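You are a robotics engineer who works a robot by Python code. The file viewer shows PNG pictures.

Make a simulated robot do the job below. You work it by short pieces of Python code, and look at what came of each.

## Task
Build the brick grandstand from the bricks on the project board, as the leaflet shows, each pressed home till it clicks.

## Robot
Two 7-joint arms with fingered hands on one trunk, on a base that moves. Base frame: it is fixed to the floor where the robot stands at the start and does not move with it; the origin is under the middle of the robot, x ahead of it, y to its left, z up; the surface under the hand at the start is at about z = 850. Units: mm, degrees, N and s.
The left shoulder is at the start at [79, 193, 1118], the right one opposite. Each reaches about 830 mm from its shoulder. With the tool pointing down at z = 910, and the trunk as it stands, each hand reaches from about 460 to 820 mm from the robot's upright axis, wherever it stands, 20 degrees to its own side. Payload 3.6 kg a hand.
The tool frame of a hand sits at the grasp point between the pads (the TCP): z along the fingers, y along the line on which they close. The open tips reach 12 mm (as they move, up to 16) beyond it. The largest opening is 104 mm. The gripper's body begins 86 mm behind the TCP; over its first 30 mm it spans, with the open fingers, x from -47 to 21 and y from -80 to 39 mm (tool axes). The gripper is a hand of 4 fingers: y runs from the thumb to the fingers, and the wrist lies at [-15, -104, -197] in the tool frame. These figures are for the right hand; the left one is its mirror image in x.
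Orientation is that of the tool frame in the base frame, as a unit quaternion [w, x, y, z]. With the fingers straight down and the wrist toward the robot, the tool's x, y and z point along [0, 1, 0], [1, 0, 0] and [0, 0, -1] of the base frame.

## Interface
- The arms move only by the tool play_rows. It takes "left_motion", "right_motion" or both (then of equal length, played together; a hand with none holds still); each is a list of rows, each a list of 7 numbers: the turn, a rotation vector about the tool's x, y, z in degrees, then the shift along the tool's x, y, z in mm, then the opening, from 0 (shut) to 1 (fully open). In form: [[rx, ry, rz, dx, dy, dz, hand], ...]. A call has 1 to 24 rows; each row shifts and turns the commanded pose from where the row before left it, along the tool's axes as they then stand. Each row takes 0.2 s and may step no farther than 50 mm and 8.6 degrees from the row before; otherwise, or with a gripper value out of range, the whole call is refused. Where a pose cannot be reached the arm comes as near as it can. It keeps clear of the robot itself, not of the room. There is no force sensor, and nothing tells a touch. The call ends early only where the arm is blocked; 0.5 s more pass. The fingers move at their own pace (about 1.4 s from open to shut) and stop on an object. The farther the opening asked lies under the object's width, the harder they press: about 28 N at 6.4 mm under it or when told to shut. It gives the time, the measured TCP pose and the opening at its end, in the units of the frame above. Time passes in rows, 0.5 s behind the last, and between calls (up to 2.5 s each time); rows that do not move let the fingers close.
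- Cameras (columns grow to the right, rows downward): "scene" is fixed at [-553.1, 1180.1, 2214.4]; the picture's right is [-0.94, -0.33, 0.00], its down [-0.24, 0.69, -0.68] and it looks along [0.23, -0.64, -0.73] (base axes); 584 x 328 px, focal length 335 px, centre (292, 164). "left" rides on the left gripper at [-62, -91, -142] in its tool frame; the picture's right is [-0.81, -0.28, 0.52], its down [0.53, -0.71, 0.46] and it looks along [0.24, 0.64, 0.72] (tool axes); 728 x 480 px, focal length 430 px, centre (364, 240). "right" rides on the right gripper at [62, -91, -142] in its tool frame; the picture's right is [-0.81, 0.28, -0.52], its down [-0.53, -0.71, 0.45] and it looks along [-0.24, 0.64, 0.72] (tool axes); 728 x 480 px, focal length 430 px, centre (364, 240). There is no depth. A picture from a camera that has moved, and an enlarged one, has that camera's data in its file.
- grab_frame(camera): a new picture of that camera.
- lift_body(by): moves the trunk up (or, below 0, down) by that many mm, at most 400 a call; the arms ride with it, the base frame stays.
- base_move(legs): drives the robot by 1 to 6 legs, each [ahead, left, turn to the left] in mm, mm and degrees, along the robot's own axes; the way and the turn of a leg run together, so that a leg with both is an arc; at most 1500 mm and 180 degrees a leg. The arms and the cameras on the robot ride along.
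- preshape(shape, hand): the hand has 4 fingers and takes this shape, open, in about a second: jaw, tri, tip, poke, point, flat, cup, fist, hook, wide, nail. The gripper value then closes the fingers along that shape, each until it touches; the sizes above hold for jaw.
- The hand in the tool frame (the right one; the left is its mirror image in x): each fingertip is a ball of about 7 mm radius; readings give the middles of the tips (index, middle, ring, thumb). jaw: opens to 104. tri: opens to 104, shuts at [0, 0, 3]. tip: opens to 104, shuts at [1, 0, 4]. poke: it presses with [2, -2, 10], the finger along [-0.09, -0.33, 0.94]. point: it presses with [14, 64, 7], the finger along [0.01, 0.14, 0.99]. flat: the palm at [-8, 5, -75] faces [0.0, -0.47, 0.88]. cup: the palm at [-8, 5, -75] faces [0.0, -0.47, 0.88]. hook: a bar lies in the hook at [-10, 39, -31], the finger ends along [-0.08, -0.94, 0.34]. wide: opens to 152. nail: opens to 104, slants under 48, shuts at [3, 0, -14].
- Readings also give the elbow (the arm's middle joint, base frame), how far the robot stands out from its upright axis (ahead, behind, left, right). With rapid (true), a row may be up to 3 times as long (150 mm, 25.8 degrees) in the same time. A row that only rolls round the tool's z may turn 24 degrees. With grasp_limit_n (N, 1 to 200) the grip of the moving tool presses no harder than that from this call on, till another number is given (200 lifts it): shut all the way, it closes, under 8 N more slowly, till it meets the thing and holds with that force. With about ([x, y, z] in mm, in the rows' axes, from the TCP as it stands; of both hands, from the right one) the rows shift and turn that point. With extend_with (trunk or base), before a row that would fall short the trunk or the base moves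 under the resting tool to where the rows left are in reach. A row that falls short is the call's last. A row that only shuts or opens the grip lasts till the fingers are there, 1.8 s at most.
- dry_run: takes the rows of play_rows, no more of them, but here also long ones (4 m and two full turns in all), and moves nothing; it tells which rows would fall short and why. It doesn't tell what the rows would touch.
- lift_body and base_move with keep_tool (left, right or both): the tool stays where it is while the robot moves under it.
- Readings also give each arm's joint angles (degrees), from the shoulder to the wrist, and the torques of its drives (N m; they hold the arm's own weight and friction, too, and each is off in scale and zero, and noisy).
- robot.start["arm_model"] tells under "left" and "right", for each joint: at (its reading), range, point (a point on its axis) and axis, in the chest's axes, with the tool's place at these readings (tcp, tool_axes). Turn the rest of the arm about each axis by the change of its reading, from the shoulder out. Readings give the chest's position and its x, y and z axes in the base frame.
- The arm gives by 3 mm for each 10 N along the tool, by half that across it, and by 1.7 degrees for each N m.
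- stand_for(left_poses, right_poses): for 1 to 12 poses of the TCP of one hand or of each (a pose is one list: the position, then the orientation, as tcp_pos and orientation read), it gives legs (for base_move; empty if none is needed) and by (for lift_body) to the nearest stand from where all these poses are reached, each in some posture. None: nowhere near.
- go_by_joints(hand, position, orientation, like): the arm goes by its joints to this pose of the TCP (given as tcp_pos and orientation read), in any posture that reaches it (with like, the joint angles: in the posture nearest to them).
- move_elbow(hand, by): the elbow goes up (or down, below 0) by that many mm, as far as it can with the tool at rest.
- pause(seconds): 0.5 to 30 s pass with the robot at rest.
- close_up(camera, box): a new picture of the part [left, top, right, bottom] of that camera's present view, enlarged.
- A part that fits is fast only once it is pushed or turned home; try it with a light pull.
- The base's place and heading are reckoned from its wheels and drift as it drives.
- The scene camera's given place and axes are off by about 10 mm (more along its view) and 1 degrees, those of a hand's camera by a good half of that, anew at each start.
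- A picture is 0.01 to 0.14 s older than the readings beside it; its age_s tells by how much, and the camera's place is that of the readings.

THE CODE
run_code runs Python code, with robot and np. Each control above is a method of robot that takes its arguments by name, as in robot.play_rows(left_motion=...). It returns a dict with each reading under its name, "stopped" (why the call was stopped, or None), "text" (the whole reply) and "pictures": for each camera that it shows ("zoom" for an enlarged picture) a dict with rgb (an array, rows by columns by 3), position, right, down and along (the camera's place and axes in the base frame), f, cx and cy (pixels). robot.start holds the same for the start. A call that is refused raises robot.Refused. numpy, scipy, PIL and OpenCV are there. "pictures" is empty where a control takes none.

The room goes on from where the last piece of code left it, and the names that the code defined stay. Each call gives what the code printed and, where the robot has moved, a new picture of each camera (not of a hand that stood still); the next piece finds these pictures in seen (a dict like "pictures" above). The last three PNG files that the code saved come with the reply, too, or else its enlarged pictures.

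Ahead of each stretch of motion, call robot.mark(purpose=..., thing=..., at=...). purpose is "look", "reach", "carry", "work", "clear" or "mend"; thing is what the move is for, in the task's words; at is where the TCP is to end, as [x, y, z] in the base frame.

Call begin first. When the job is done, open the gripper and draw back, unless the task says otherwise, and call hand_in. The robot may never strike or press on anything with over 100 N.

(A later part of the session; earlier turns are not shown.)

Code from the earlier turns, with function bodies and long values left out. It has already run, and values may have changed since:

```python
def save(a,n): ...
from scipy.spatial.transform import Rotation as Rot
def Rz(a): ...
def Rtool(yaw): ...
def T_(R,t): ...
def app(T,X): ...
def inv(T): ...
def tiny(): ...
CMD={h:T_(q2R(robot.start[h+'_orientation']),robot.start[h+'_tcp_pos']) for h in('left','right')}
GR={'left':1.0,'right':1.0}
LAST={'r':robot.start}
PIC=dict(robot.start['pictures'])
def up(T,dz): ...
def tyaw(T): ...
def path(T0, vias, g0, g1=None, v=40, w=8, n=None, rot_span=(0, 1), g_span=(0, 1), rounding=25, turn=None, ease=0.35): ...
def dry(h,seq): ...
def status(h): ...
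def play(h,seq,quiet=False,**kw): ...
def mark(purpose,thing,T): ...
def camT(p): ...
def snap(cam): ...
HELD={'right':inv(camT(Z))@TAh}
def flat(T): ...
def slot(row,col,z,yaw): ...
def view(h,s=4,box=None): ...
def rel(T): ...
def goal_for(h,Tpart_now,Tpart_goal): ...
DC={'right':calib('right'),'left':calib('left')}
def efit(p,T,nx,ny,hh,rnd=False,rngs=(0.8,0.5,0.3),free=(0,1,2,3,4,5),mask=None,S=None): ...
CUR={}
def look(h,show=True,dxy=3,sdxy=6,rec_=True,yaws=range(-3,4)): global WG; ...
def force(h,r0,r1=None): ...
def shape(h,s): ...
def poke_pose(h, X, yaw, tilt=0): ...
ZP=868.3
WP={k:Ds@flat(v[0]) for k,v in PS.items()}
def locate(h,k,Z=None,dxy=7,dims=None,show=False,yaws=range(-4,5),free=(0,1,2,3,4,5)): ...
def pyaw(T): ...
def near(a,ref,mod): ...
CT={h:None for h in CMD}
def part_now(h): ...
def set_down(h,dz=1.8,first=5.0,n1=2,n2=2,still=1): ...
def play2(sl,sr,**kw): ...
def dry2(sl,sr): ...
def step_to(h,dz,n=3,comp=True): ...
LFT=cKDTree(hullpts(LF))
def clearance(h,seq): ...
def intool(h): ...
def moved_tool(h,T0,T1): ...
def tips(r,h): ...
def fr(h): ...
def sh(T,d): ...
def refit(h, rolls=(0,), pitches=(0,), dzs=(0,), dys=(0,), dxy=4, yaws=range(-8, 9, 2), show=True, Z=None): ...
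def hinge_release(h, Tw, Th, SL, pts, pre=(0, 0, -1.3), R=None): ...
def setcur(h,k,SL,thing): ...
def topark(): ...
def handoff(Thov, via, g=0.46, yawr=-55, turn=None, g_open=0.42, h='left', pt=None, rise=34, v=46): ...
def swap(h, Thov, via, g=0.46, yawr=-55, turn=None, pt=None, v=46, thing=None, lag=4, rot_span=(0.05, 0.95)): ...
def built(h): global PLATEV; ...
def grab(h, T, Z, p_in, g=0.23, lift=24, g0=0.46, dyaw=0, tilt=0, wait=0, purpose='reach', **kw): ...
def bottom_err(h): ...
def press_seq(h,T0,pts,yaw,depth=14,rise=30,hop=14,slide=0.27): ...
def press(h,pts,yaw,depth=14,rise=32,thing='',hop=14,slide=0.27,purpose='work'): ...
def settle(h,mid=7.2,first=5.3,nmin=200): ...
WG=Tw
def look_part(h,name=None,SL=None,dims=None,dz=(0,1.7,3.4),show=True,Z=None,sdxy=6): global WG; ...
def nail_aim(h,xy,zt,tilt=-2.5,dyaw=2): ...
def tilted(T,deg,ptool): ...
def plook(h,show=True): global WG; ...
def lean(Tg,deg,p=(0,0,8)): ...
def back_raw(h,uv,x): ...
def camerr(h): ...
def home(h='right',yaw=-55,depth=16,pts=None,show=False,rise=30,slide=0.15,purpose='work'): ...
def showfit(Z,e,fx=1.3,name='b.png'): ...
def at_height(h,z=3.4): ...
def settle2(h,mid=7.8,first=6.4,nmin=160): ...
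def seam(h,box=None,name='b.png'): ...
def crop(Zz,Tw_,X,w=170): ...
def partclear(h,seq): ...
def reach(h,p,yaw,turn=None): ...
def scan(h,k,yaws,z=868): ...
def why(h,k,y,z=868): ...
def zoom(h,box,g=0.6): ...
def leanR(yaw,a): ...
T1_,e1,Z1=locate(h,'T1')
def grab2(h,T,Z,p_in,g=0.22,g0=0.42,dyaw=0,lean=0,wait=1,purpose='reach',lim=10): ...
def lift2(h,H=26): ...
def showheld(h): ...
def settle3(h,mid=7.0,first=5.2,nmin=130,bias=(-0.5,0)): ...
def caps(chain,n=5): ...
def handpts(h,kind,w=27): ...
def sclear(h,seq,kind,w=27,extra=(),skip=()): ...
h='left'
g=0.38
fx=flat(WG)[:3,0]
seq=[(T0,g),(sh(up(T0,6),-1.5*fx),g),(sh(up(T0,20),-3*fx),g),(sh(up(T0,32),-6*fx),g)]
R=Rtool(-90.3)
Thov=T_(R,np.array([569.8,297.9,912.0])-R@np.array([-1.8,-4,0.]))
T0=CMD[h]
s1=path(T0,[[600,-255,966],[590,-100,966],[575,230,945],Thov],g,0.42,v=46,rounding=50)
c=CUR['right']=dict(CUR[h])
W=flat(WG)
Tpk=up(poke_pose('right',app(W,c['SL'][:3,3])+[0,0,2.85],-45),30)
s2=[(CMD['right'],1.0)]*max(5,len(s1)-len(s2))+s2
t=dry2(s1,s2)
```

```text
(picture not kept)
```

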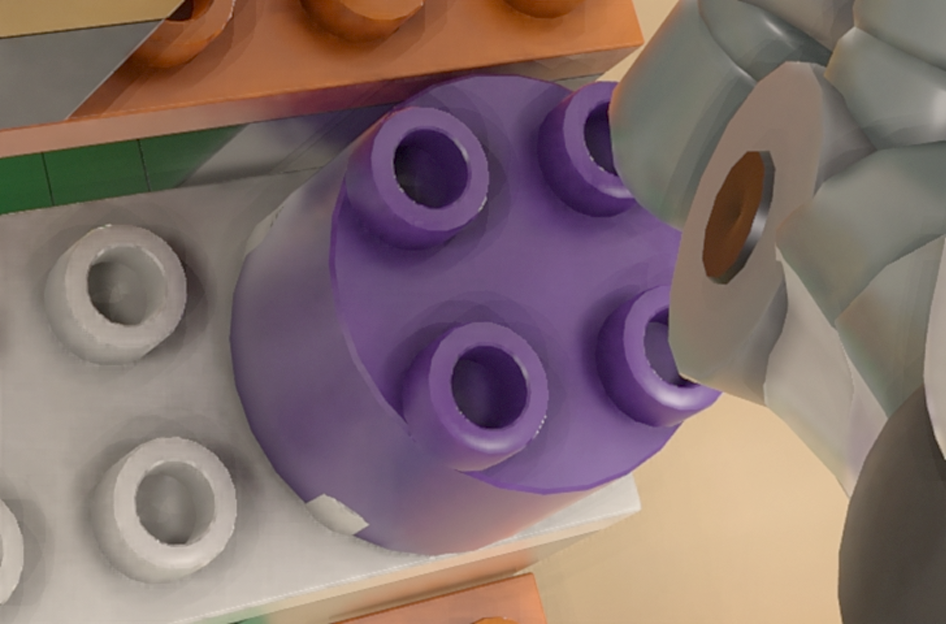

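```python
built('right'); h='right'; setcur(h,'T2',slot(3.5,8.5,70.4,0),'tan round plate')
T,e,Z=locate(h,'T2'); WP['T2']=flat(T)
def hclear(h,seq,kind,w=27):
    P=handpts(h,kind,w); return [int(round((LFT.query(app(T_t,P[:,:3]))[0]-P[:,3]).min())) for T_t,_ in seq]
tipR=np.array(LAST['r']['right_fingertips'][0]); print(tipR)
X0=np.array([T[0,3],T[1,3],868.3+2.85])
for yaw,ln in ((-20,0),(-20,12),(-30,15),(-10,15),(-20,20)):
    R=leanR(yaw,ln); Ts=[(T_(R,X0+d-R@tipR),1) for d in (np.array([0,0,30]),np.zeros(3),np.array([-35,-12,0]),np.array([-69,-16,0]))]
    print(yaw,ln,clearance(h,Ts),hclear(h,Ts,'poke'),sclear(h,Ts,'poke'))
Tn=T_(Rtool(-35.4)@Rot.from_euler('x',-3,degrees=True).as_matrix(),np.array([674,-372,853.]))
print(clearance(h,[(Tn,0)]),hclear(h,[(Tn,0)],'nail',44),sclear(h,[(Tn,0),(up(Tn,55),0)],'nail',44),sclear(h,[(up(Tn,55),0)],'nail',100))
```

```text
T2 pos [ 741.89 -355.01  866.69] yaw 52.62 tilt(x,y) [-0.14  0.08] studs 4 edges 242 moved [ 0.7  0.9 -1.4]
[2.2 1.  3.4]
-20 0 leaflet 9 wall 146 [14, 13, 36, 59] ['O2 25', 'O2 18', 'O2 27', 'Pr 35']
-20 12 leaflet 16 wall 147 [23, 21, 42, 61] ['O2 31', 'I 26', 'I 38', 'Pr 46']
-30 15 leaflet 12 wall 153 [23, 19, 42, 61] ['O2 27', 'I 22', 'I 33', 'Pr 41']
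-10 15 leaflet 20 wall 143 [23, 24, 42, 61] ['O2 39', 'I 35', 'I 47', 'I 55']
-20 20 leaflet 18 wall 148 [23, 24, 42, 61] ['O2 35', 'I 31', 'I 44', 'Pr 52']
leaflet 52 wall 215 [57] ['Pr 15', 'Pr 24'] ['Pr 16']
at 497 s; pictures: 4489_zoom.png
```

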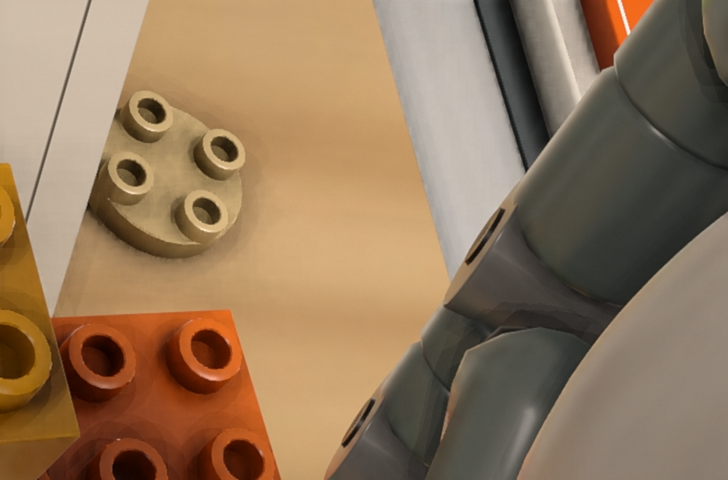

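```python
R=leanR(-20,14); Tc=T_(R,X0-R@tipR); Ta=up(Tc,24)
seq=path(CMD[h],[[665,-345,968],[728,-372,935],Ta],1.0,v=30,rounding=35,rot_span=(0,0.6))
print(len(seq),clearance(h,seq),hclear(h,seq,'poke'),sclear(h,seq,'poke')); t=dry(h,seq+[(Tc,1.0)])['text']; print(t[:60])
if t.startswith('every'):
    mark('reach','tan round plate',Tc); play(h,seq); T,e,Z=locate(h,'T2',show=True); HELD[h]=inv(camT(Z))@T; print(intool(h)[:3,3].round(1),LAST['r']['right_fingertips'][0])
```

```text
7 leaflet 20 wall 147 [106, 92, 74, 54, 39, 29, 24] ['Pr 23', 'O2 32', 'O2 41', 'O2 49', 'O2 54', 'O2 38', 'O2 30']
every row is in reach
right fingertips at the last pose, as 
t 498.8 right tcp [ 739.4 -355.7  897.6] yaw -20.0 | meas-cmd [-0.5  1.7 -0.3] rot [0.1 0.5 0. ] | w 0.0 stopped None
T2 pos [ 742.39 -354.61  867.86] yaw 52.76 tilt(x,y) [-0.51  0.3 ] studs 2 edges 161 moved [0.5 0.4 1.2]
[-6.2  1.6 27.7] [3.3, -0.1, 2.4]
at 499 s; pictures: scene, right, b.png
```

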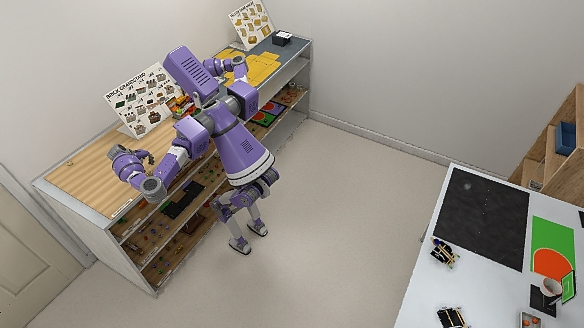

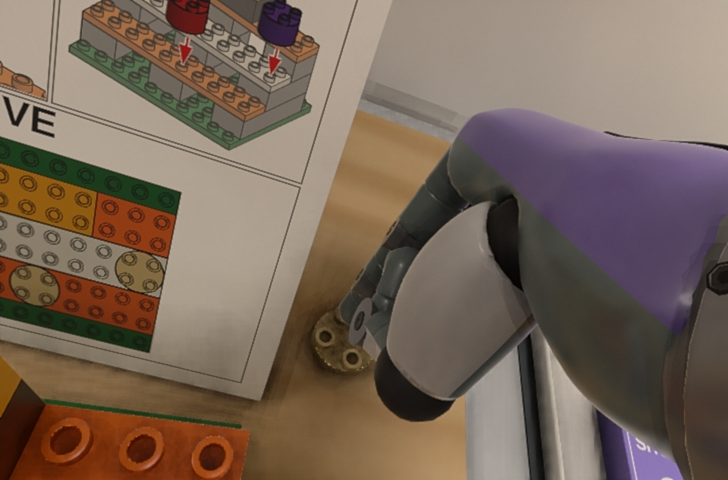

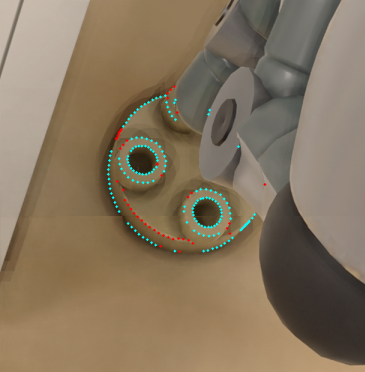

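```python
Tw=CMD[h]@intool(h); tipR=np.array([2.6,0.5,3.0]); Tc=T_(R,Tw[:3,3]+[0,0,2.85]-R@tipR); Td=up(Tc,-3.5); Te=sh(Td,np.array([-70,-17,0.]))
R0=LAST['r']; seq=path(CMD[h],[up(Tc,6)[:3,3],Td],1.0,n=4,rounding=4)+[(Td,1.0)]+path(Td,[Te],1.0,n=6)
t=dry(h,seq)['text']; print(t[:40])
if t.startswith('every'):
    mark('work','tan round plate',Te); r=play(h,seq); print(force(h,R0).round(1),r['right_fingertips'][0])
    snap(h); p=dict(PIC[h]); save(zoom(h,[270,250,430,380],0.7),'b.png')
```

```text
every row is in reach
right fingertips a
t 501.5 right tcp [ 672.2 -375.7  876.2] yaw -19.9 | meas-cmd [2.1 1.5 5. ] rot [ 0.2 -0.2  0.1] | w 0.0 stopped None
[-0.  -0.6  6.9] [1.6, 0.5, 2.5]
at 502 s; pictures: scene, right, b.png
```

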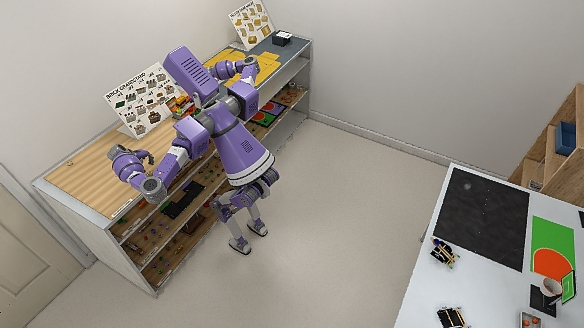

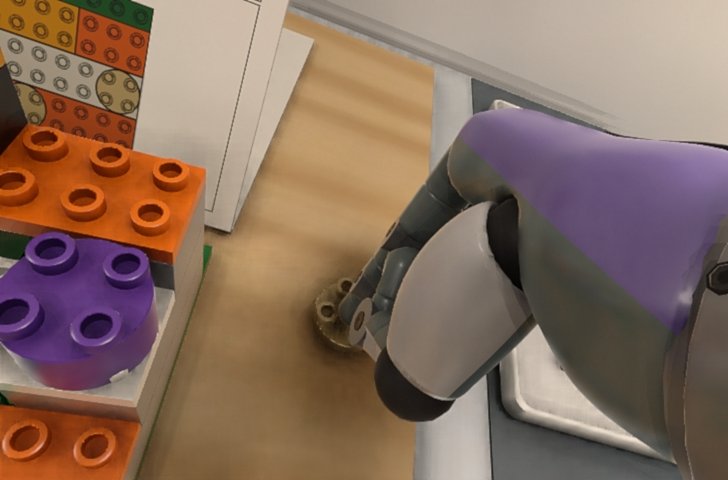

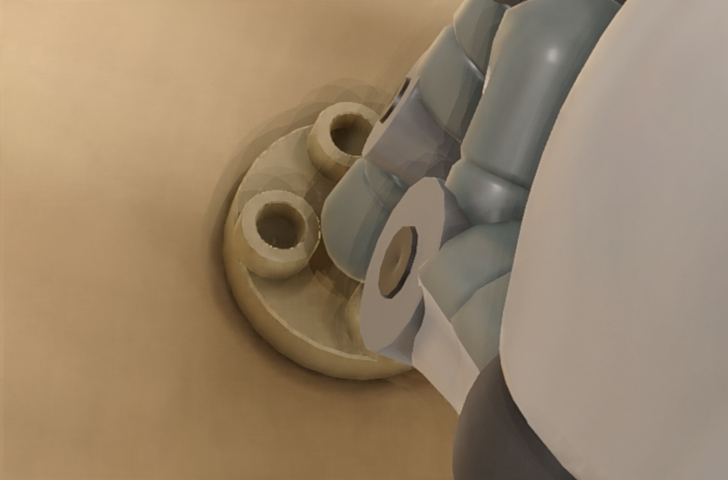

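```python
T0=CMD[h]; Xp=app(T0,tipR)+[1.5,1,0]; Rn=Rtool(-35.4); Th_=T_(Rn,np.array([Xp[0],Xp[1],903.])-Rn@np.array([1.8,-4,0.]))
seq=path(T0,[up(T0,14)[:3,3],Th_],1.0,n=4,rot_span=(0.3,1),rounding=6); print(sclear(h,seq,'poke'),sclear(h,[(Th_,1)],'nail',100),hclear(h,[(Th_,1)],'nail',100))
t=dry(h,seq)['text']; print(t[:40])
if t.startswith('every'):
    mark('reach','tan round plate',up(Th_,-53)); play(h,seq); shape(h,'nail')
    WP['T2']=T_(Rz(52.7),[Xp[0],Xp[1],868.3]); T,e,Z=locate(h,'T2',show=True,yaws=range(-14,15,2))
```

```text
['Pr 51', 'Pr 45', 'Pr 39', 'Pr 34'] ['Pr 21'] [71]
every row is in reach
right fingertips a
t 502.8 right tcp [ 676.8 -377.4  903.9] yaw -35.5 | meas-cmd [ 1.4 -0.3  0.9] rot [-0.1  0.1 -0.1] | w 0.0 stopped None
nail 98.3 [[-0.3, 57.9, 1.4], [-8.7, -4.1, -45.8], [-24.7, -6.8, -55.1], [-0.4, -56.8, 2.1]] None
T2 pos [ 673.91 -372.07  867.53] yaw 56.18 tilt(x,y) [ 0.02 -0.33] studs 4 edges 268 moved [ 0.8  1.3 -0.8]
at 504 s; pictures: scene, right, b.png
```

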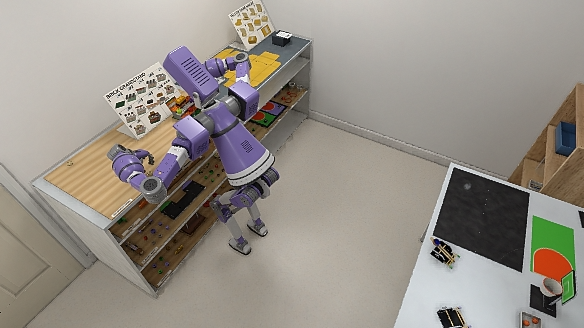

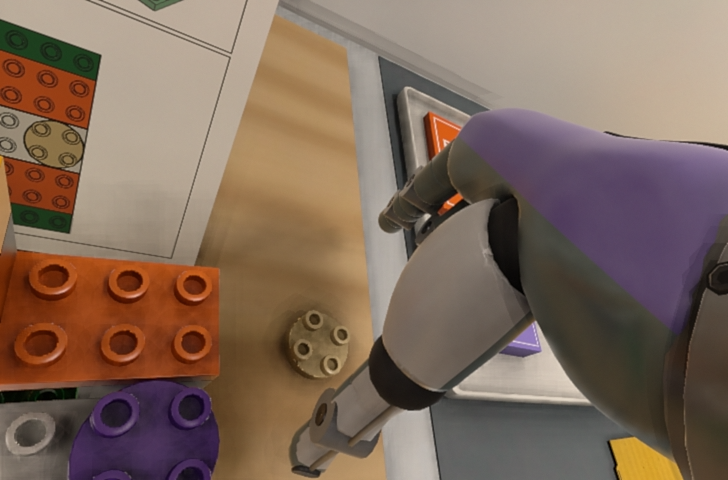

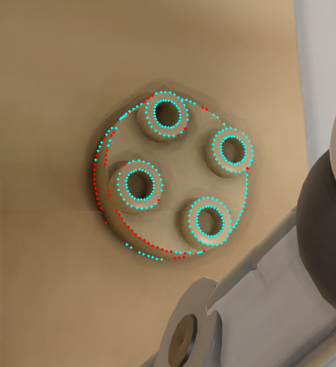

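```python
def nail_down(h,T,Z):
    sx=1 if h=='right' else -1
    Tl=flat(T); Tl=T_(Rz(near(pyaw(Tl),tyaw(CMD[h]),90)),Tl[:3,3]); HELD[h]=inv(camT(Z))@Tl
    Ta=nail_aim(h,[1.8*sx,-3],-8.5,dyaw=-1*sx); T0=CMD[h]
    seq=path(T0,[up(Ta,18)[:3,3],Ta],GR[h],0.42,n=7,g_span=(0,0.55),rot_span=(0,0.6),rounding=8)+[(Ta,0.42)]
    t=dry(h,seq+[(up(Ta,-14),0.42)])['text']; print(t[:200] if not t.startswith('every') else 'reach ok',sclear(h,[(up(Ta,-5),0)],'nail',44))
    if not t.startswith('every'): return None
    r=play(h,seq,grasp_limit_n=200); moved_tool(h,T0,Ta); print(tips(r,h),r[h+'_joint torques']); rfit(h,dzs=(0,-2,2)); return r
def rfit(h,rolls=(0,),pitches=(0,),dzs=(0,),show=True):
    Z=view(h,5,[290,240,435,400] if h=='left' else [293,240,438,400])
    T=refit(h,rolls=rolls,pitches=pitches,dzs=dzs,Z=Z,show=False,yaws=range(-9,10,3),dxy=5)
    if show: c=CUR[h]; T1,e=efit(Z,T,2,2,c['h'],True,rngs=(0.3,)); showfit(Z,e,1.0,'a.png')
    return T
R0=nail_down(h,T,Z)
```

```text
reach ok ['Pr 21']
t 505.5 right tcp [ 677.1 -376.5  861. ] yaw -35.3 | meas-cmd [1.8 0.7 2.1] rot [ 0.4  0.3 -0.4] | w 43.0 stopped None
t 505.5 w 43.0 idx [1.3, 29.0, -14.6] th [0.8, -29.2, -15.0] ring z -55.1 [13.5, -1.7, 5.56, -1.57, -0.85, -0.18, -0.14]
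n 233 [ 673.9 -372.9  868.6] yaw -33.8 roll(near up) -0.1 pitch(left up) 0.1 in tool [ 1.5 -3.4 -8. ]
tips in part frame: idx [32.1 -1.1  7.7] thumb [-26.   -0.1   6.1]
at 506 s; pictures: scene, right, _.png, a.png
```

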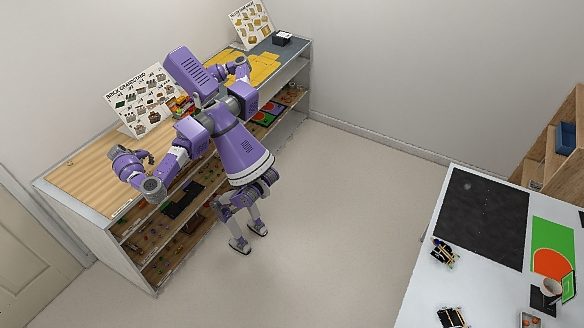

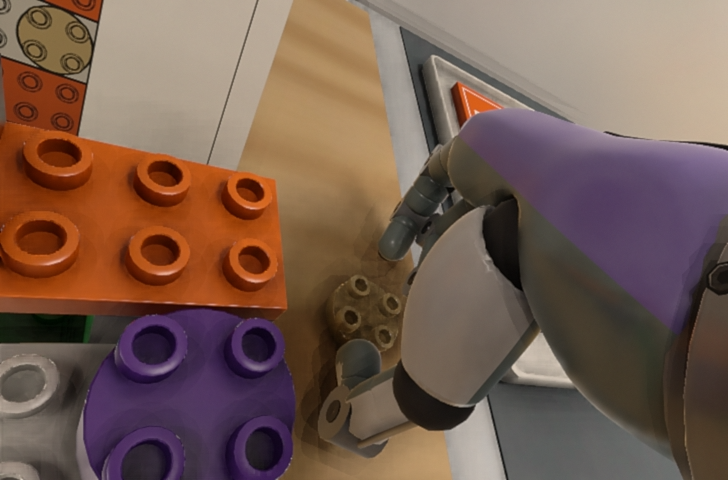

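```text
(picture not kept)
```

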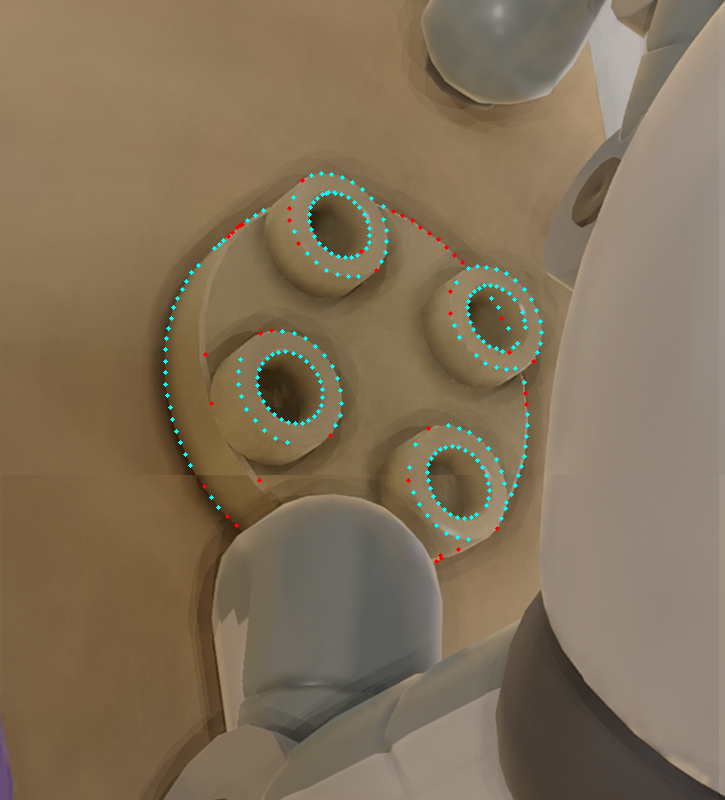

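```python
def nail_shut(h,R0,zt=-19.5):
    sx=1 if h=='right' else -1
    T0=CMD[h]; Tg=nail_aim(h,[1.8*sx,-3],zt,dyaw=-1*sx); I=intool(h).copy()
    r=play(h,path(T0,[Tg],0.42,n=3)+[(Tg,0.42)],quiet=True); print(tips(r,h),force(h,R0).round(1))
    r=play(h,[(Tg,0.0)],grasp_limit_n=4,quiet=True); print(tips(r,h),force(h,R0).round(1)); status(h)
    HELD[h]=inv(CT[h]@DC[h])@T_(I[:3,:3],np.array([1.8*sx,-1.5,-14.8])); rfit(h,rolls=(0,10,-10),dzs=(0,2))
nail_shut(h,R0)
```

```text
t 506.4 w 43.2 idx [1.3, 29.0, -14.6] th [0.8, -29.2, -15.0] ring z -55.1 [0.2 0.6 7.4]
t 507.7 w 27.6 idx [1.9, 18.1, -14.1] th [0.6, -24.9, -15.7] ring z -56.8 [-2.9  1.7  7.3]
t 507.7 right tcp [ 676.2 -375.2  853.5] yaw -34.7 | meas-cmd [1.  2.3 6.2] rot [ 0.3  0.  -0.2] | w 27.6 stopped None
n 160 [ 673.6 -372.6  868.6] yaw -34.2 roll(near up) 0.1 pitch(left up) -0.1 in tool [  1.2  -2.5 -16.4]
tips in part frame: idx [20.7  0.6 -1.5] thumb [-22.3  -0.4  -1.7]
at 508 s; pictures: scene, right, _.png, a.png
```

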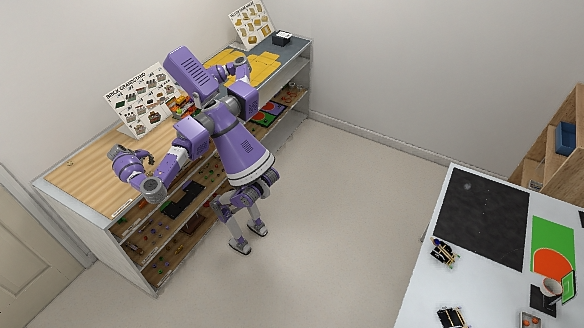

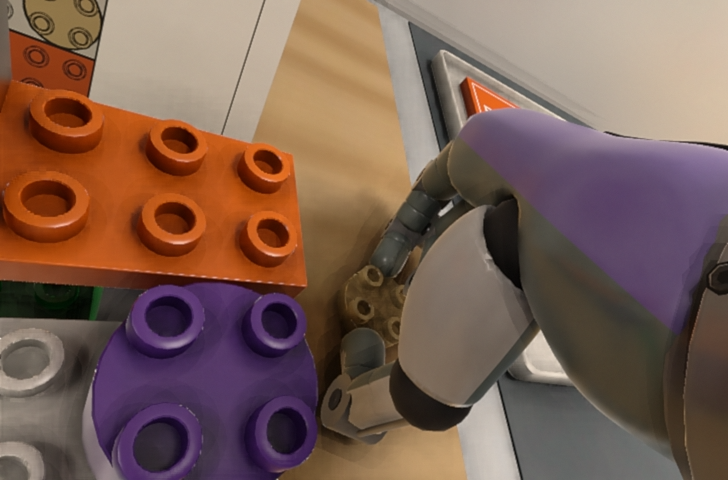

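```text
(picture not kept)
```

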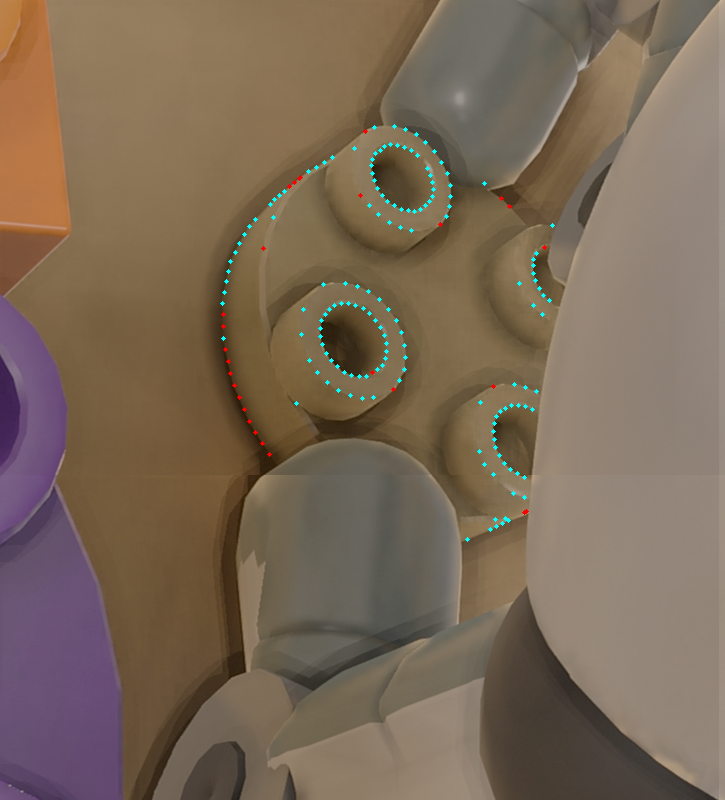

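```python
def nail_squeeze(h,R0,dz=3):
    T1=up(tilted(CMD[h],-1.5,[0,-22,-5]),-dz)
    r=play(h,[(T1,0.0),(T1,0.0)],grasp_limit_n=6); print(tips(r,h),force(h,R0).round(1)); return rfit(h,rolls=(0,10,-10),dzs=(0,2))
nail_squeeze(h,R0,2.8)
```

```text
t 508.5 right tcp [ 676.6 -376.   853. ] yaw -34.4 | meas-cmd [1.3 1.5 7.9] rot [ 0.5 -0.1  0.1] | w 26.8 stopped None
t 508.5 w 26.8 idx [3.6, 19.6, -12.6] th [1.7, -23.2, -15.6] ring z -64.5 [-2.   1.7 10.5]
n 174 [ 674.6 -372.8  868.2] yaw -33.5 roll(near up) -0.6 pitch(left up) -0.6 in tool [  1.2  -0.5 -16. ]
tips in part frame: idx [20.3  2.1 -2.3] thumb [-22.6   0.8  -1.5]
at 509 s; pictures: scene, _.png, a.png
```

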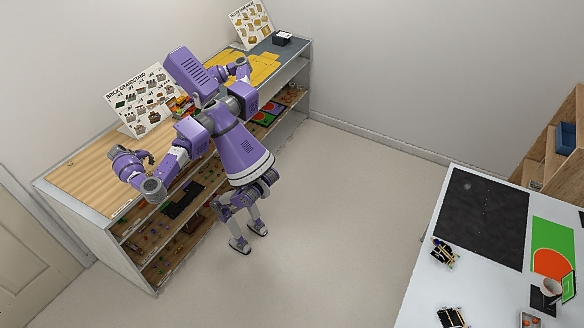

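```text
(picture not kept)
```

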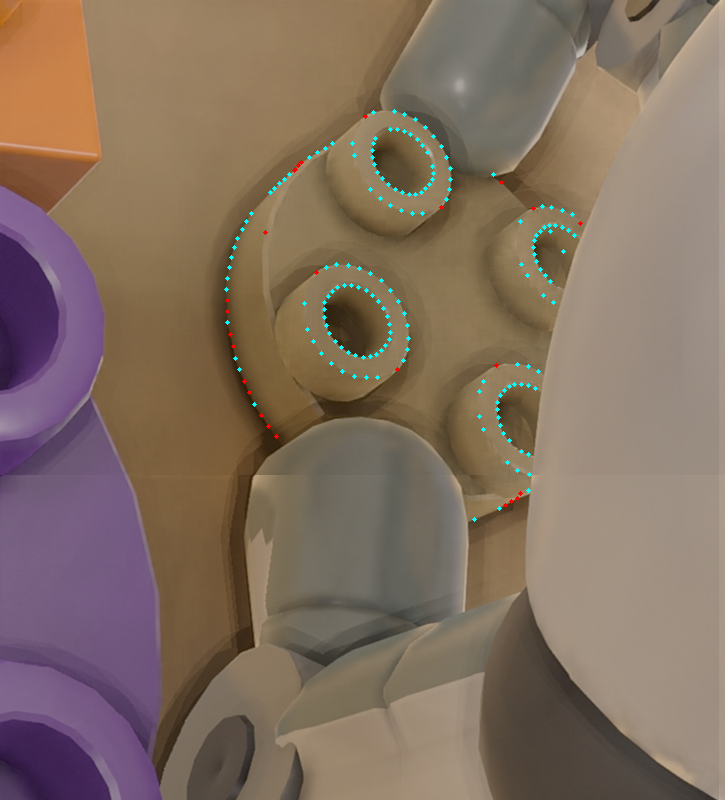

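```python
def nail_lift(h):
    T0=CMD[h]; mark('carry','tan round plate',up(T0,30))
    r=play(h,[(up(T0,z),0.0) for z in (5,10,16,23,30)]); print(tips(r,h)); return rfit(h,rolls=(0,10,-10),pitches=(0,8,-8))
nail_lift(h)
```

```text
t 509.9 right tcp [ 676.  -377.3  876. ] yaw -34.6 | meas-cmd [0.7 0.2 0.9] rot [ 0.  -0.1 -0.1] | w 25.4 stopped None
t 509.9 w 25.4 idx [3.6, 19.6, -12.6] th [2.4, -23.2, -14.5] ring z -66.6
n 178 [ 673.7 -373.2  890.7] yaw -34.5 roll(near up) -4.6 pitch(left up) -1.2 in tool [  1.5  -1.6 -14.9]
tips in part frame: idx [21.2  2.2 -2.5] thumb [-21.6   0.9  -0.1]
at 510 s; pictures: scene, right, _.png, a.png
```

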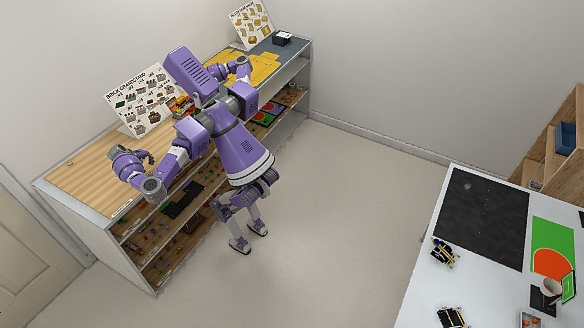

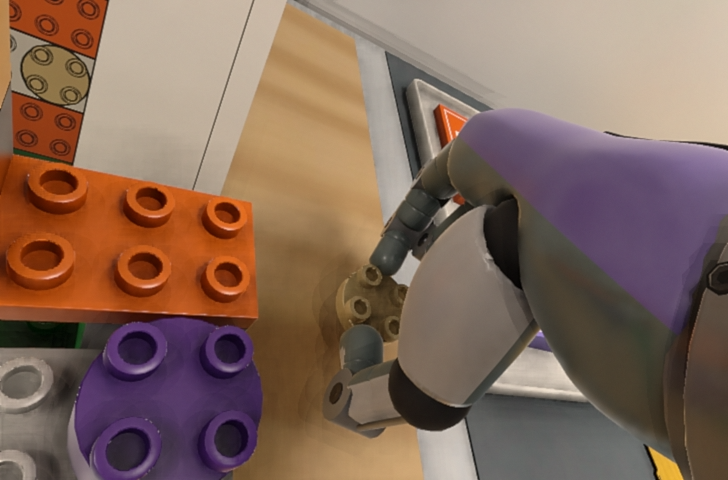

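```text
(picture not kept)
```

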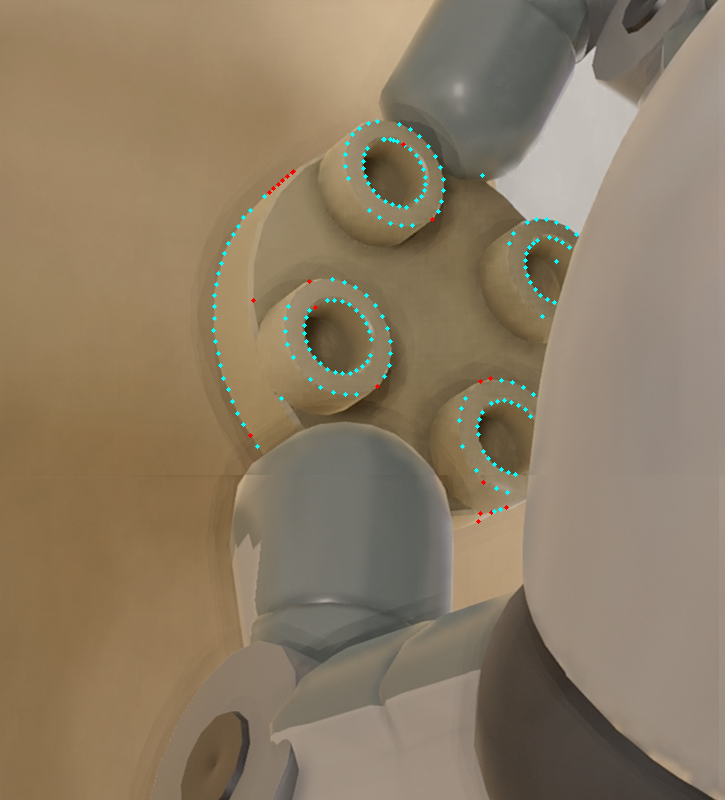

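```python
c=CUR[h]; c['SL']=slot(3.5,8.5,70.4,0); W=flat(WG); W[2,3]=ZP; Tn=part_now(h)
Tp=goal_for(h,Tn,W@c['SL']); Tv=up(Tp,13); print(Tp[:3,3].round(1),tyaw(Tp))
seq=path(CMD[h],[[668,-370,940],[645,-310,950],up(Tv,8)[:3,3],Tv],0.0,v=26,w=6,rounding=30,rot_span=(0.1,0.7)); seq+=[seq[-1]]
print(len(seq),clearance(h,seq),sclear(h,seq+[(up(Tp,3.4),0)],'nail')); print([(s[0]@intool(h))[:3,3].round(0).tolist() for s in seq])
t=dry(h,seq+[(Tp,0.0)])['text']; print(t[:40]); tiny()
```

```text
[ 641.6 -288.5  923.7] -6.4220040966804675
9 leaflet 59 wall 214 ['Pr 25', 'Pr 35', 'Pr 41', 'Pr 38', 'Pr 32', 'O2 23', 'O2 19', 'O2 11', 'O2 11', 'O2 1']
[[673.0, -373.0, 903.0], [670.0, -371.0, 925.0], [666.0, -364.0, 945.0], [659.0, -348.0, 958.0], [651.0, -328.0, 962.0], [644.0, -307.0, 963.0], [641.0, -291.0, 960.0], [640.0, -287.0, 952.0], [640.0, -287.0, 952.0]]
every row is in reach
right fingertips a
at 510 s; pictures: scene, _.png
```

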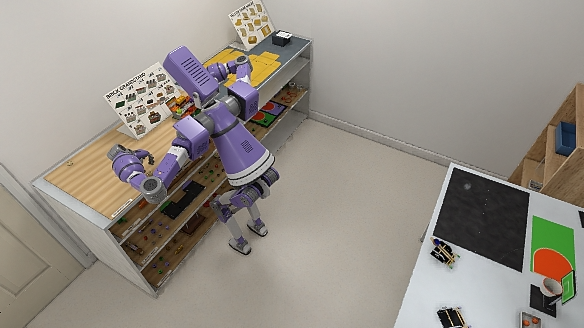

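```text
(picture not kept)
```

```python
def tlook(h,show=True,search_=True):
    global WG
    c=CUR[h]; T0=HELD[h].copy()
    if search_: rfit(h,rolls=(0,),pitches=(0,),show=False)
    look(h,dxy=0,show=show); print('slip',rel(inv(T0)@HELD[h]),'bottom',bottom_err(h).round(2))
mark('carry','tan round plate',Tp); r=play(h,seq); print(tips(r,h)); tlook(h)
```

```text
t 512.1 right tcp [ 642.7 -287.7  937. ] yaw -6.8 | meas-cmd [1.1 0.8 0.3] rot [ 0.3  0.2 -0.4] | w 24.8 stopped None
t 512.1 w 24.8 idx [3.6, 19.6, -12.6] th [1.6, -22.8, -13.4] ring z -66.6
n 199 [ 640.9 -286.6  951.8] yaw -5.7 roll(near up) 0.8 pitch(left up) -0.4 in tool [  1.6  -1.3 -14.8]
tips in part frame: idx [20.9  1.8 -2.2] thumb [-21.5   0.5  -1.3]
plate pos [ 647.18 -224.16  868.  ] yaw -6.54 tilt(x,y) [0.05 0.03] 56 0.2 | held n 190 slip d [ 0.03 -0.01 -0.05] rot [ 0.12 -0.02  0.06]
   ERR d [ 0.84  1.21 13.35] rot [-0.29  0.78  0.88] | torq [11.79, -2.88, 5.49, -2.48, -0.61, -0.51, -0.22]
slip d [ 0.3   0.05 -0.16] rot [-0.54  0.55  1.08] bottom [ 0.7   1.15 13.35]
at 512 s; pictures: scene, right, _.png, a.png
```

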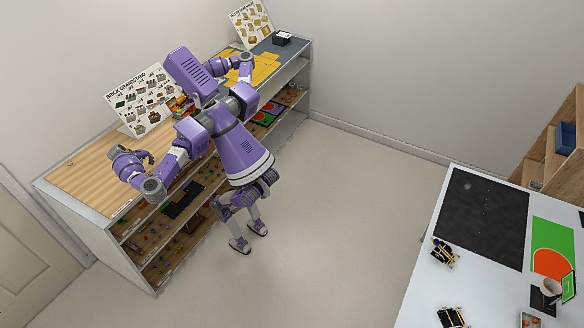

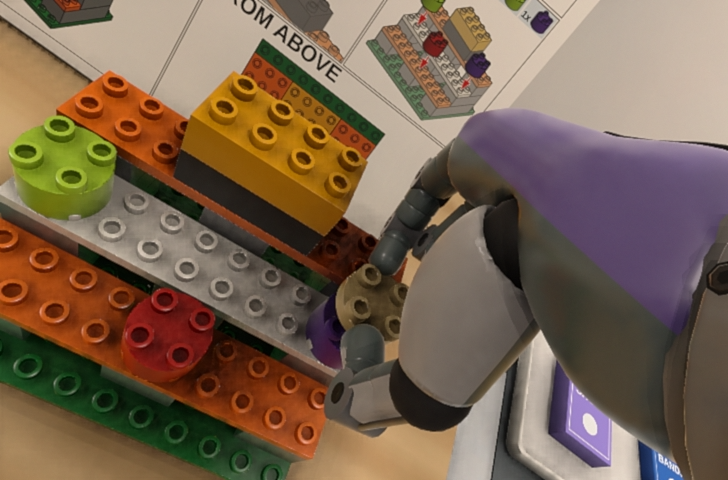

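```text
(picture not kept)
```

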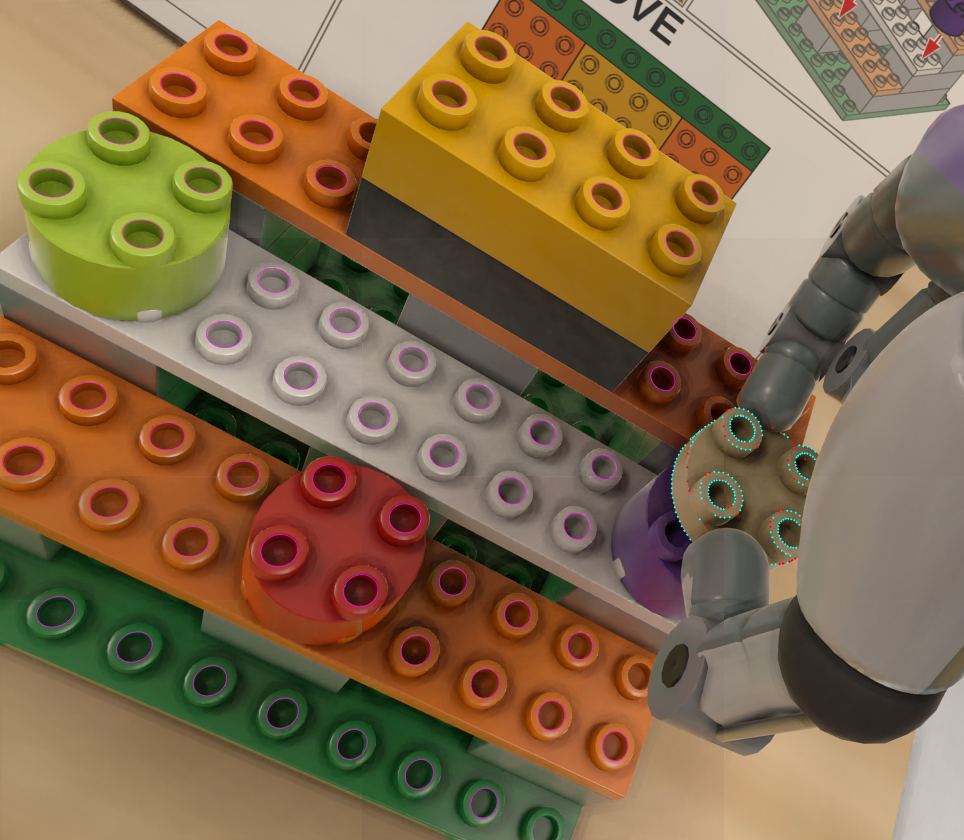

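```python
step_to(h,6.5,comp=False); tlook(h,show=False,search_=False)
b=bottom_err(h)
if c['e']['n']>140 and np.abs(b[:2]).max()<2:
    set_down(h,dz=2.4,first=5.0,n1=2,n2=1,still=1); tlook(h,search_=False); at_height(h,3.4); at_height(h,4.0); print(LAST['r'][h+'_fingertips'])
```

```text
arm err [0.6 0.7 0.3] k 0
t 513.0 right tcp [ 642.2 -289.6  931. ] yaw -7.2 | meas-cmd [ 1.4 -0.1  1.1] rot [0.3 0.3 0.1] | w 24.8 stopped None
plate pos [ 647.52 -224.64  868.  ] yaw -6.50 tilt(x,y) [0.   0.07] 56 0.19 | held n 185 slip d [-0.05  0.04  0.07] rot [-0.03  0.02  0.04]
   ERR d [0.21 0.03 7.3 ] rot [0.01 0.11 0.42] | torq [11.92, -2.82, 5.61, -1.91, -0.7, -0.47, -0.14]
slip d [-0.05  0.04  0.07] rot [-0.03  0.02  0.04] bottom [0.19 0.03 7.3 ]
t 514.0 right tcp [ 642.5 -290.   928.4] yaw -7.7 | meas-cmd [ 1.9 -0.5  3.4] rot [-0.3  0.2  0. ] | w 24.8 stopped None
plate pos [ 648.02 -225.59  868.55] yaw -6.24 tilt(x,y) [0.11 0.07] 55 0.23 | held n 181 slip d [ 0.04 -0.04 -0.38] rot [ 1.11 -0.23  0.29]
   ERR d [-0.13 -0.04  3.3 ] rot [ 0.66 -0.45 -0.08] | torq [10.95, -3.74, 4.94, -2.32, -0.43, -0.29, -0.24]
slip d [ 0.04 -0.04 -0.38] rot [ 1.11 -0.23  0.29] bottom [-0.05  0.08  3.3 ]
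at 3.4 n 182 d [-0.2 -0.   3.4] rot [ 0.65 -0.4  -0.09] bottom [-0.13  0.12  3.4 ]
at 4.0 n 188 d [-0.63  0.25  4.  ] rot [ 0.58 -0.05 -0.19] bottom [-0.62  0.36  4.  ]
[[3.6, 19.6, -12.6], [-8.5, -3.7, -57.9], [-24.7, -4.2, -66.6], [1.4, -23.2, -15.1]]
at 514 s; pictures: scene, right, _.png, a.png
```

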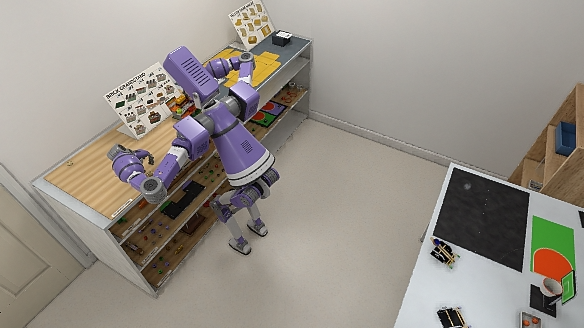

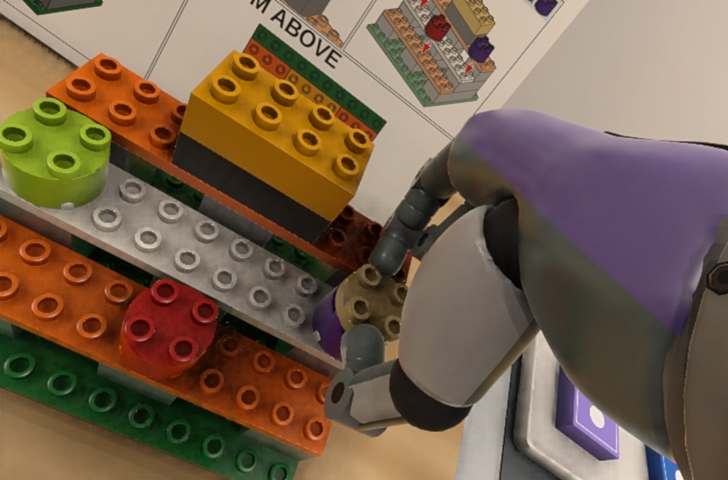

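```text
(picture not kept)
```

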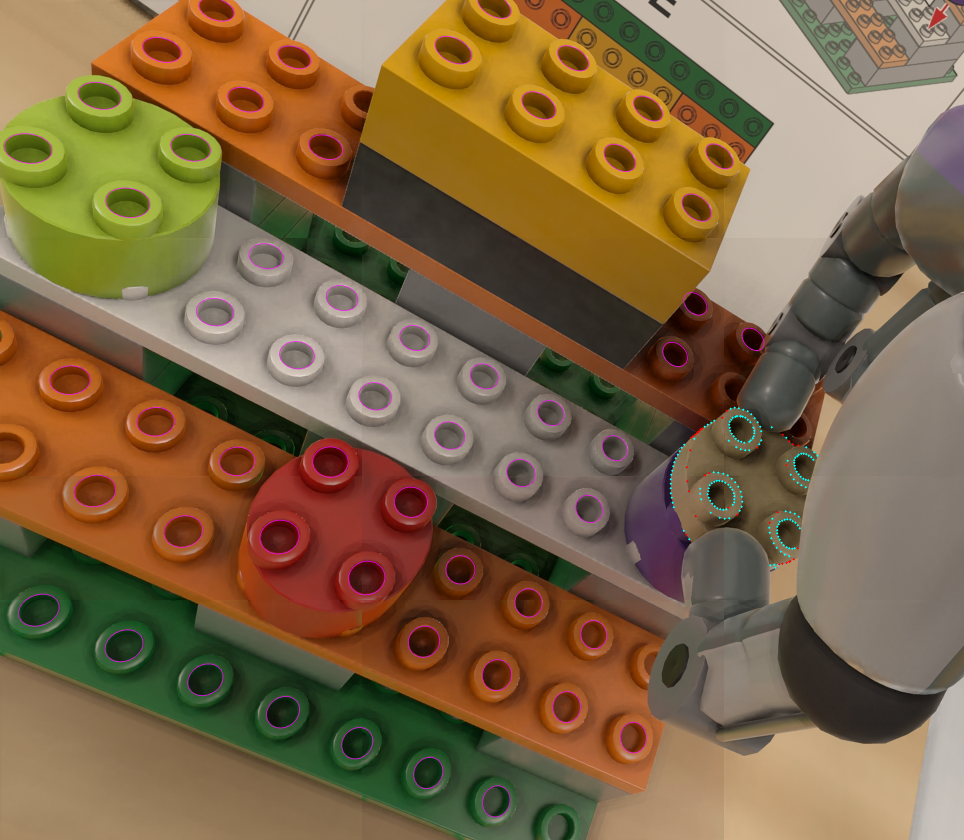

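```python
T0=CMD[h]; g=0.38; W=flat(WG); W[2,3]=ZP
Tpk=up(poke_pose(h,app(W,c['SL'][:3,3])+[0,0,2.85],-35),28)
seq=[(T0,g),(up(T0,8),g)]+path(up(T0,8),[up(T0,26)[:3,3],Tpk],g,n=5,rot_span=(0.2,1),rounding=10)
print(sclear(h,seq,'nail',40),clearance(h,seq)); t=dry(h,seq)['text']; print(t[:30])
if t.startswith('every'):
    mark('clear','tan round plate',Tpk); play(h,seq,grasp_limit_n=200); shape(h,'poke'); Tw,T=look_part(h,dz=(3.2,4.0),show=True)
```

```text
['O2 -1', 'O2 7', 'O2 14', 'O2 24', 'Y 30', 'Y 35', 'Y 40'] leaflet 59 wall 254
every row is in reach
right fi
t 516.7 right tcp [ 639.1 -289.8  976.3] yaw -35.2 | meas-cmd [ 2.5 -1.2  3.2] rot [ 0.   0.2 -0.2] | w 40.0 stopped None
poke 0.0 [[2.1, 6.4, 4.5], [-9.0, -3.3, -42.9], [-24.5, -7.0, -48.7], [10.4, -0.9, -38.2]] None
plate pos [ 648.47 -224.61  868.61] yaw -6.17 tilt(x,y) [-0.05  0.04] 48 0.28 | part n 217  ERR d [-0.12 -0.05  3.37] rot [ 0.53 -0.51 -0.18]
at 518 s; pictures: scene, right, a.png
```

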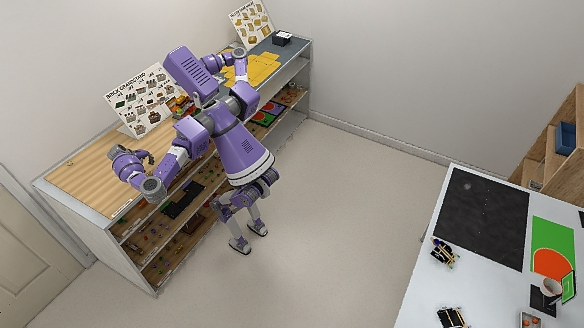

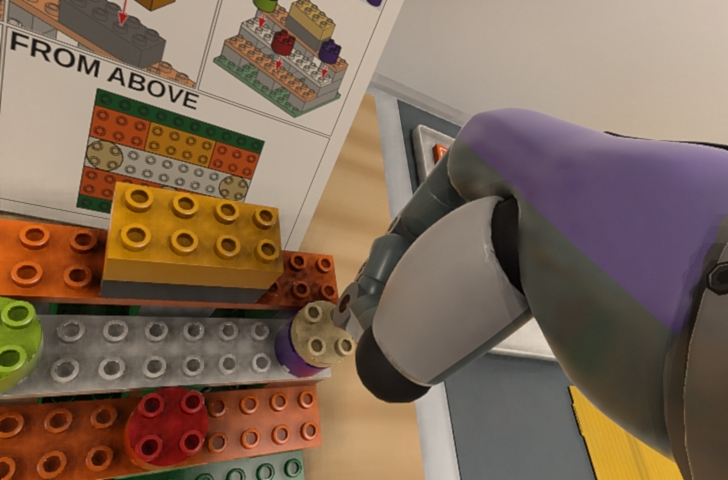

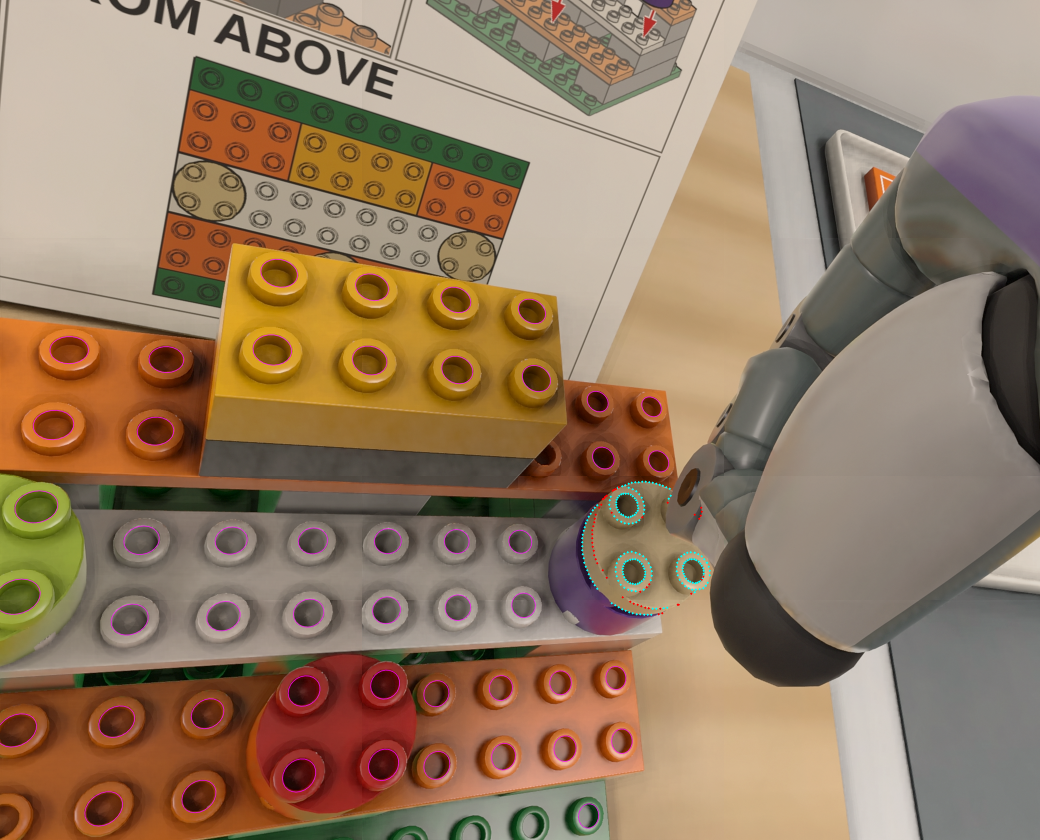

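```python
ok=home('right',yaw=-35,depth=15,slide=0.05,pts=[[-1.3,-63.0,70.4]],show=False); seam('right')
```

```text
t 520.2 right tcp [ 639.8 -287.6  945.2] yaw -35.5 | meas-cmd [ 4.2 -0.3 16.8] rot [ 0.  -1.3 -0.5] | w 0.0 stopped None
F [ 2.1 -6.  26.8] [3.8, -3.5, 1.8]
plate pos [ 647.72 -224.78  868.18] yaw -6.20 tilt(x,y) [0.1  0.03] 50 0.29 | part n 207  ERR d [ 0.09 -0.11 -0.29] rot [-0.58 -0.02 -0.17]
seated
[(208, 'd [ 0.   -0.   -0.07] rot [-0.47 -0.19 -0.  ]'), (208, 'd [ 0.   -0.   -0.07] rot [-0.47 -0.18  0.  ]'), (209, 'd [-0.    0.   -0.06] rot [-0.46 -0.18  0.  ]')]
at 521 s; pictures: scene, right, _.png, b.png
```

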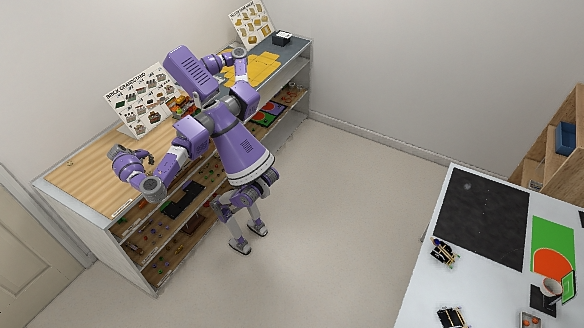

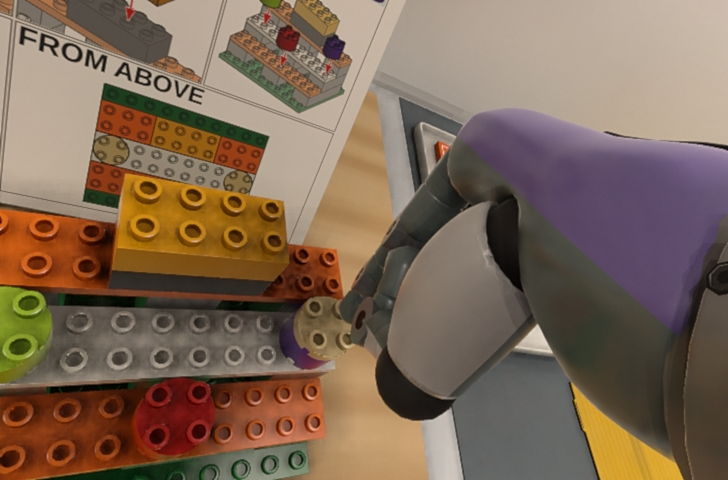

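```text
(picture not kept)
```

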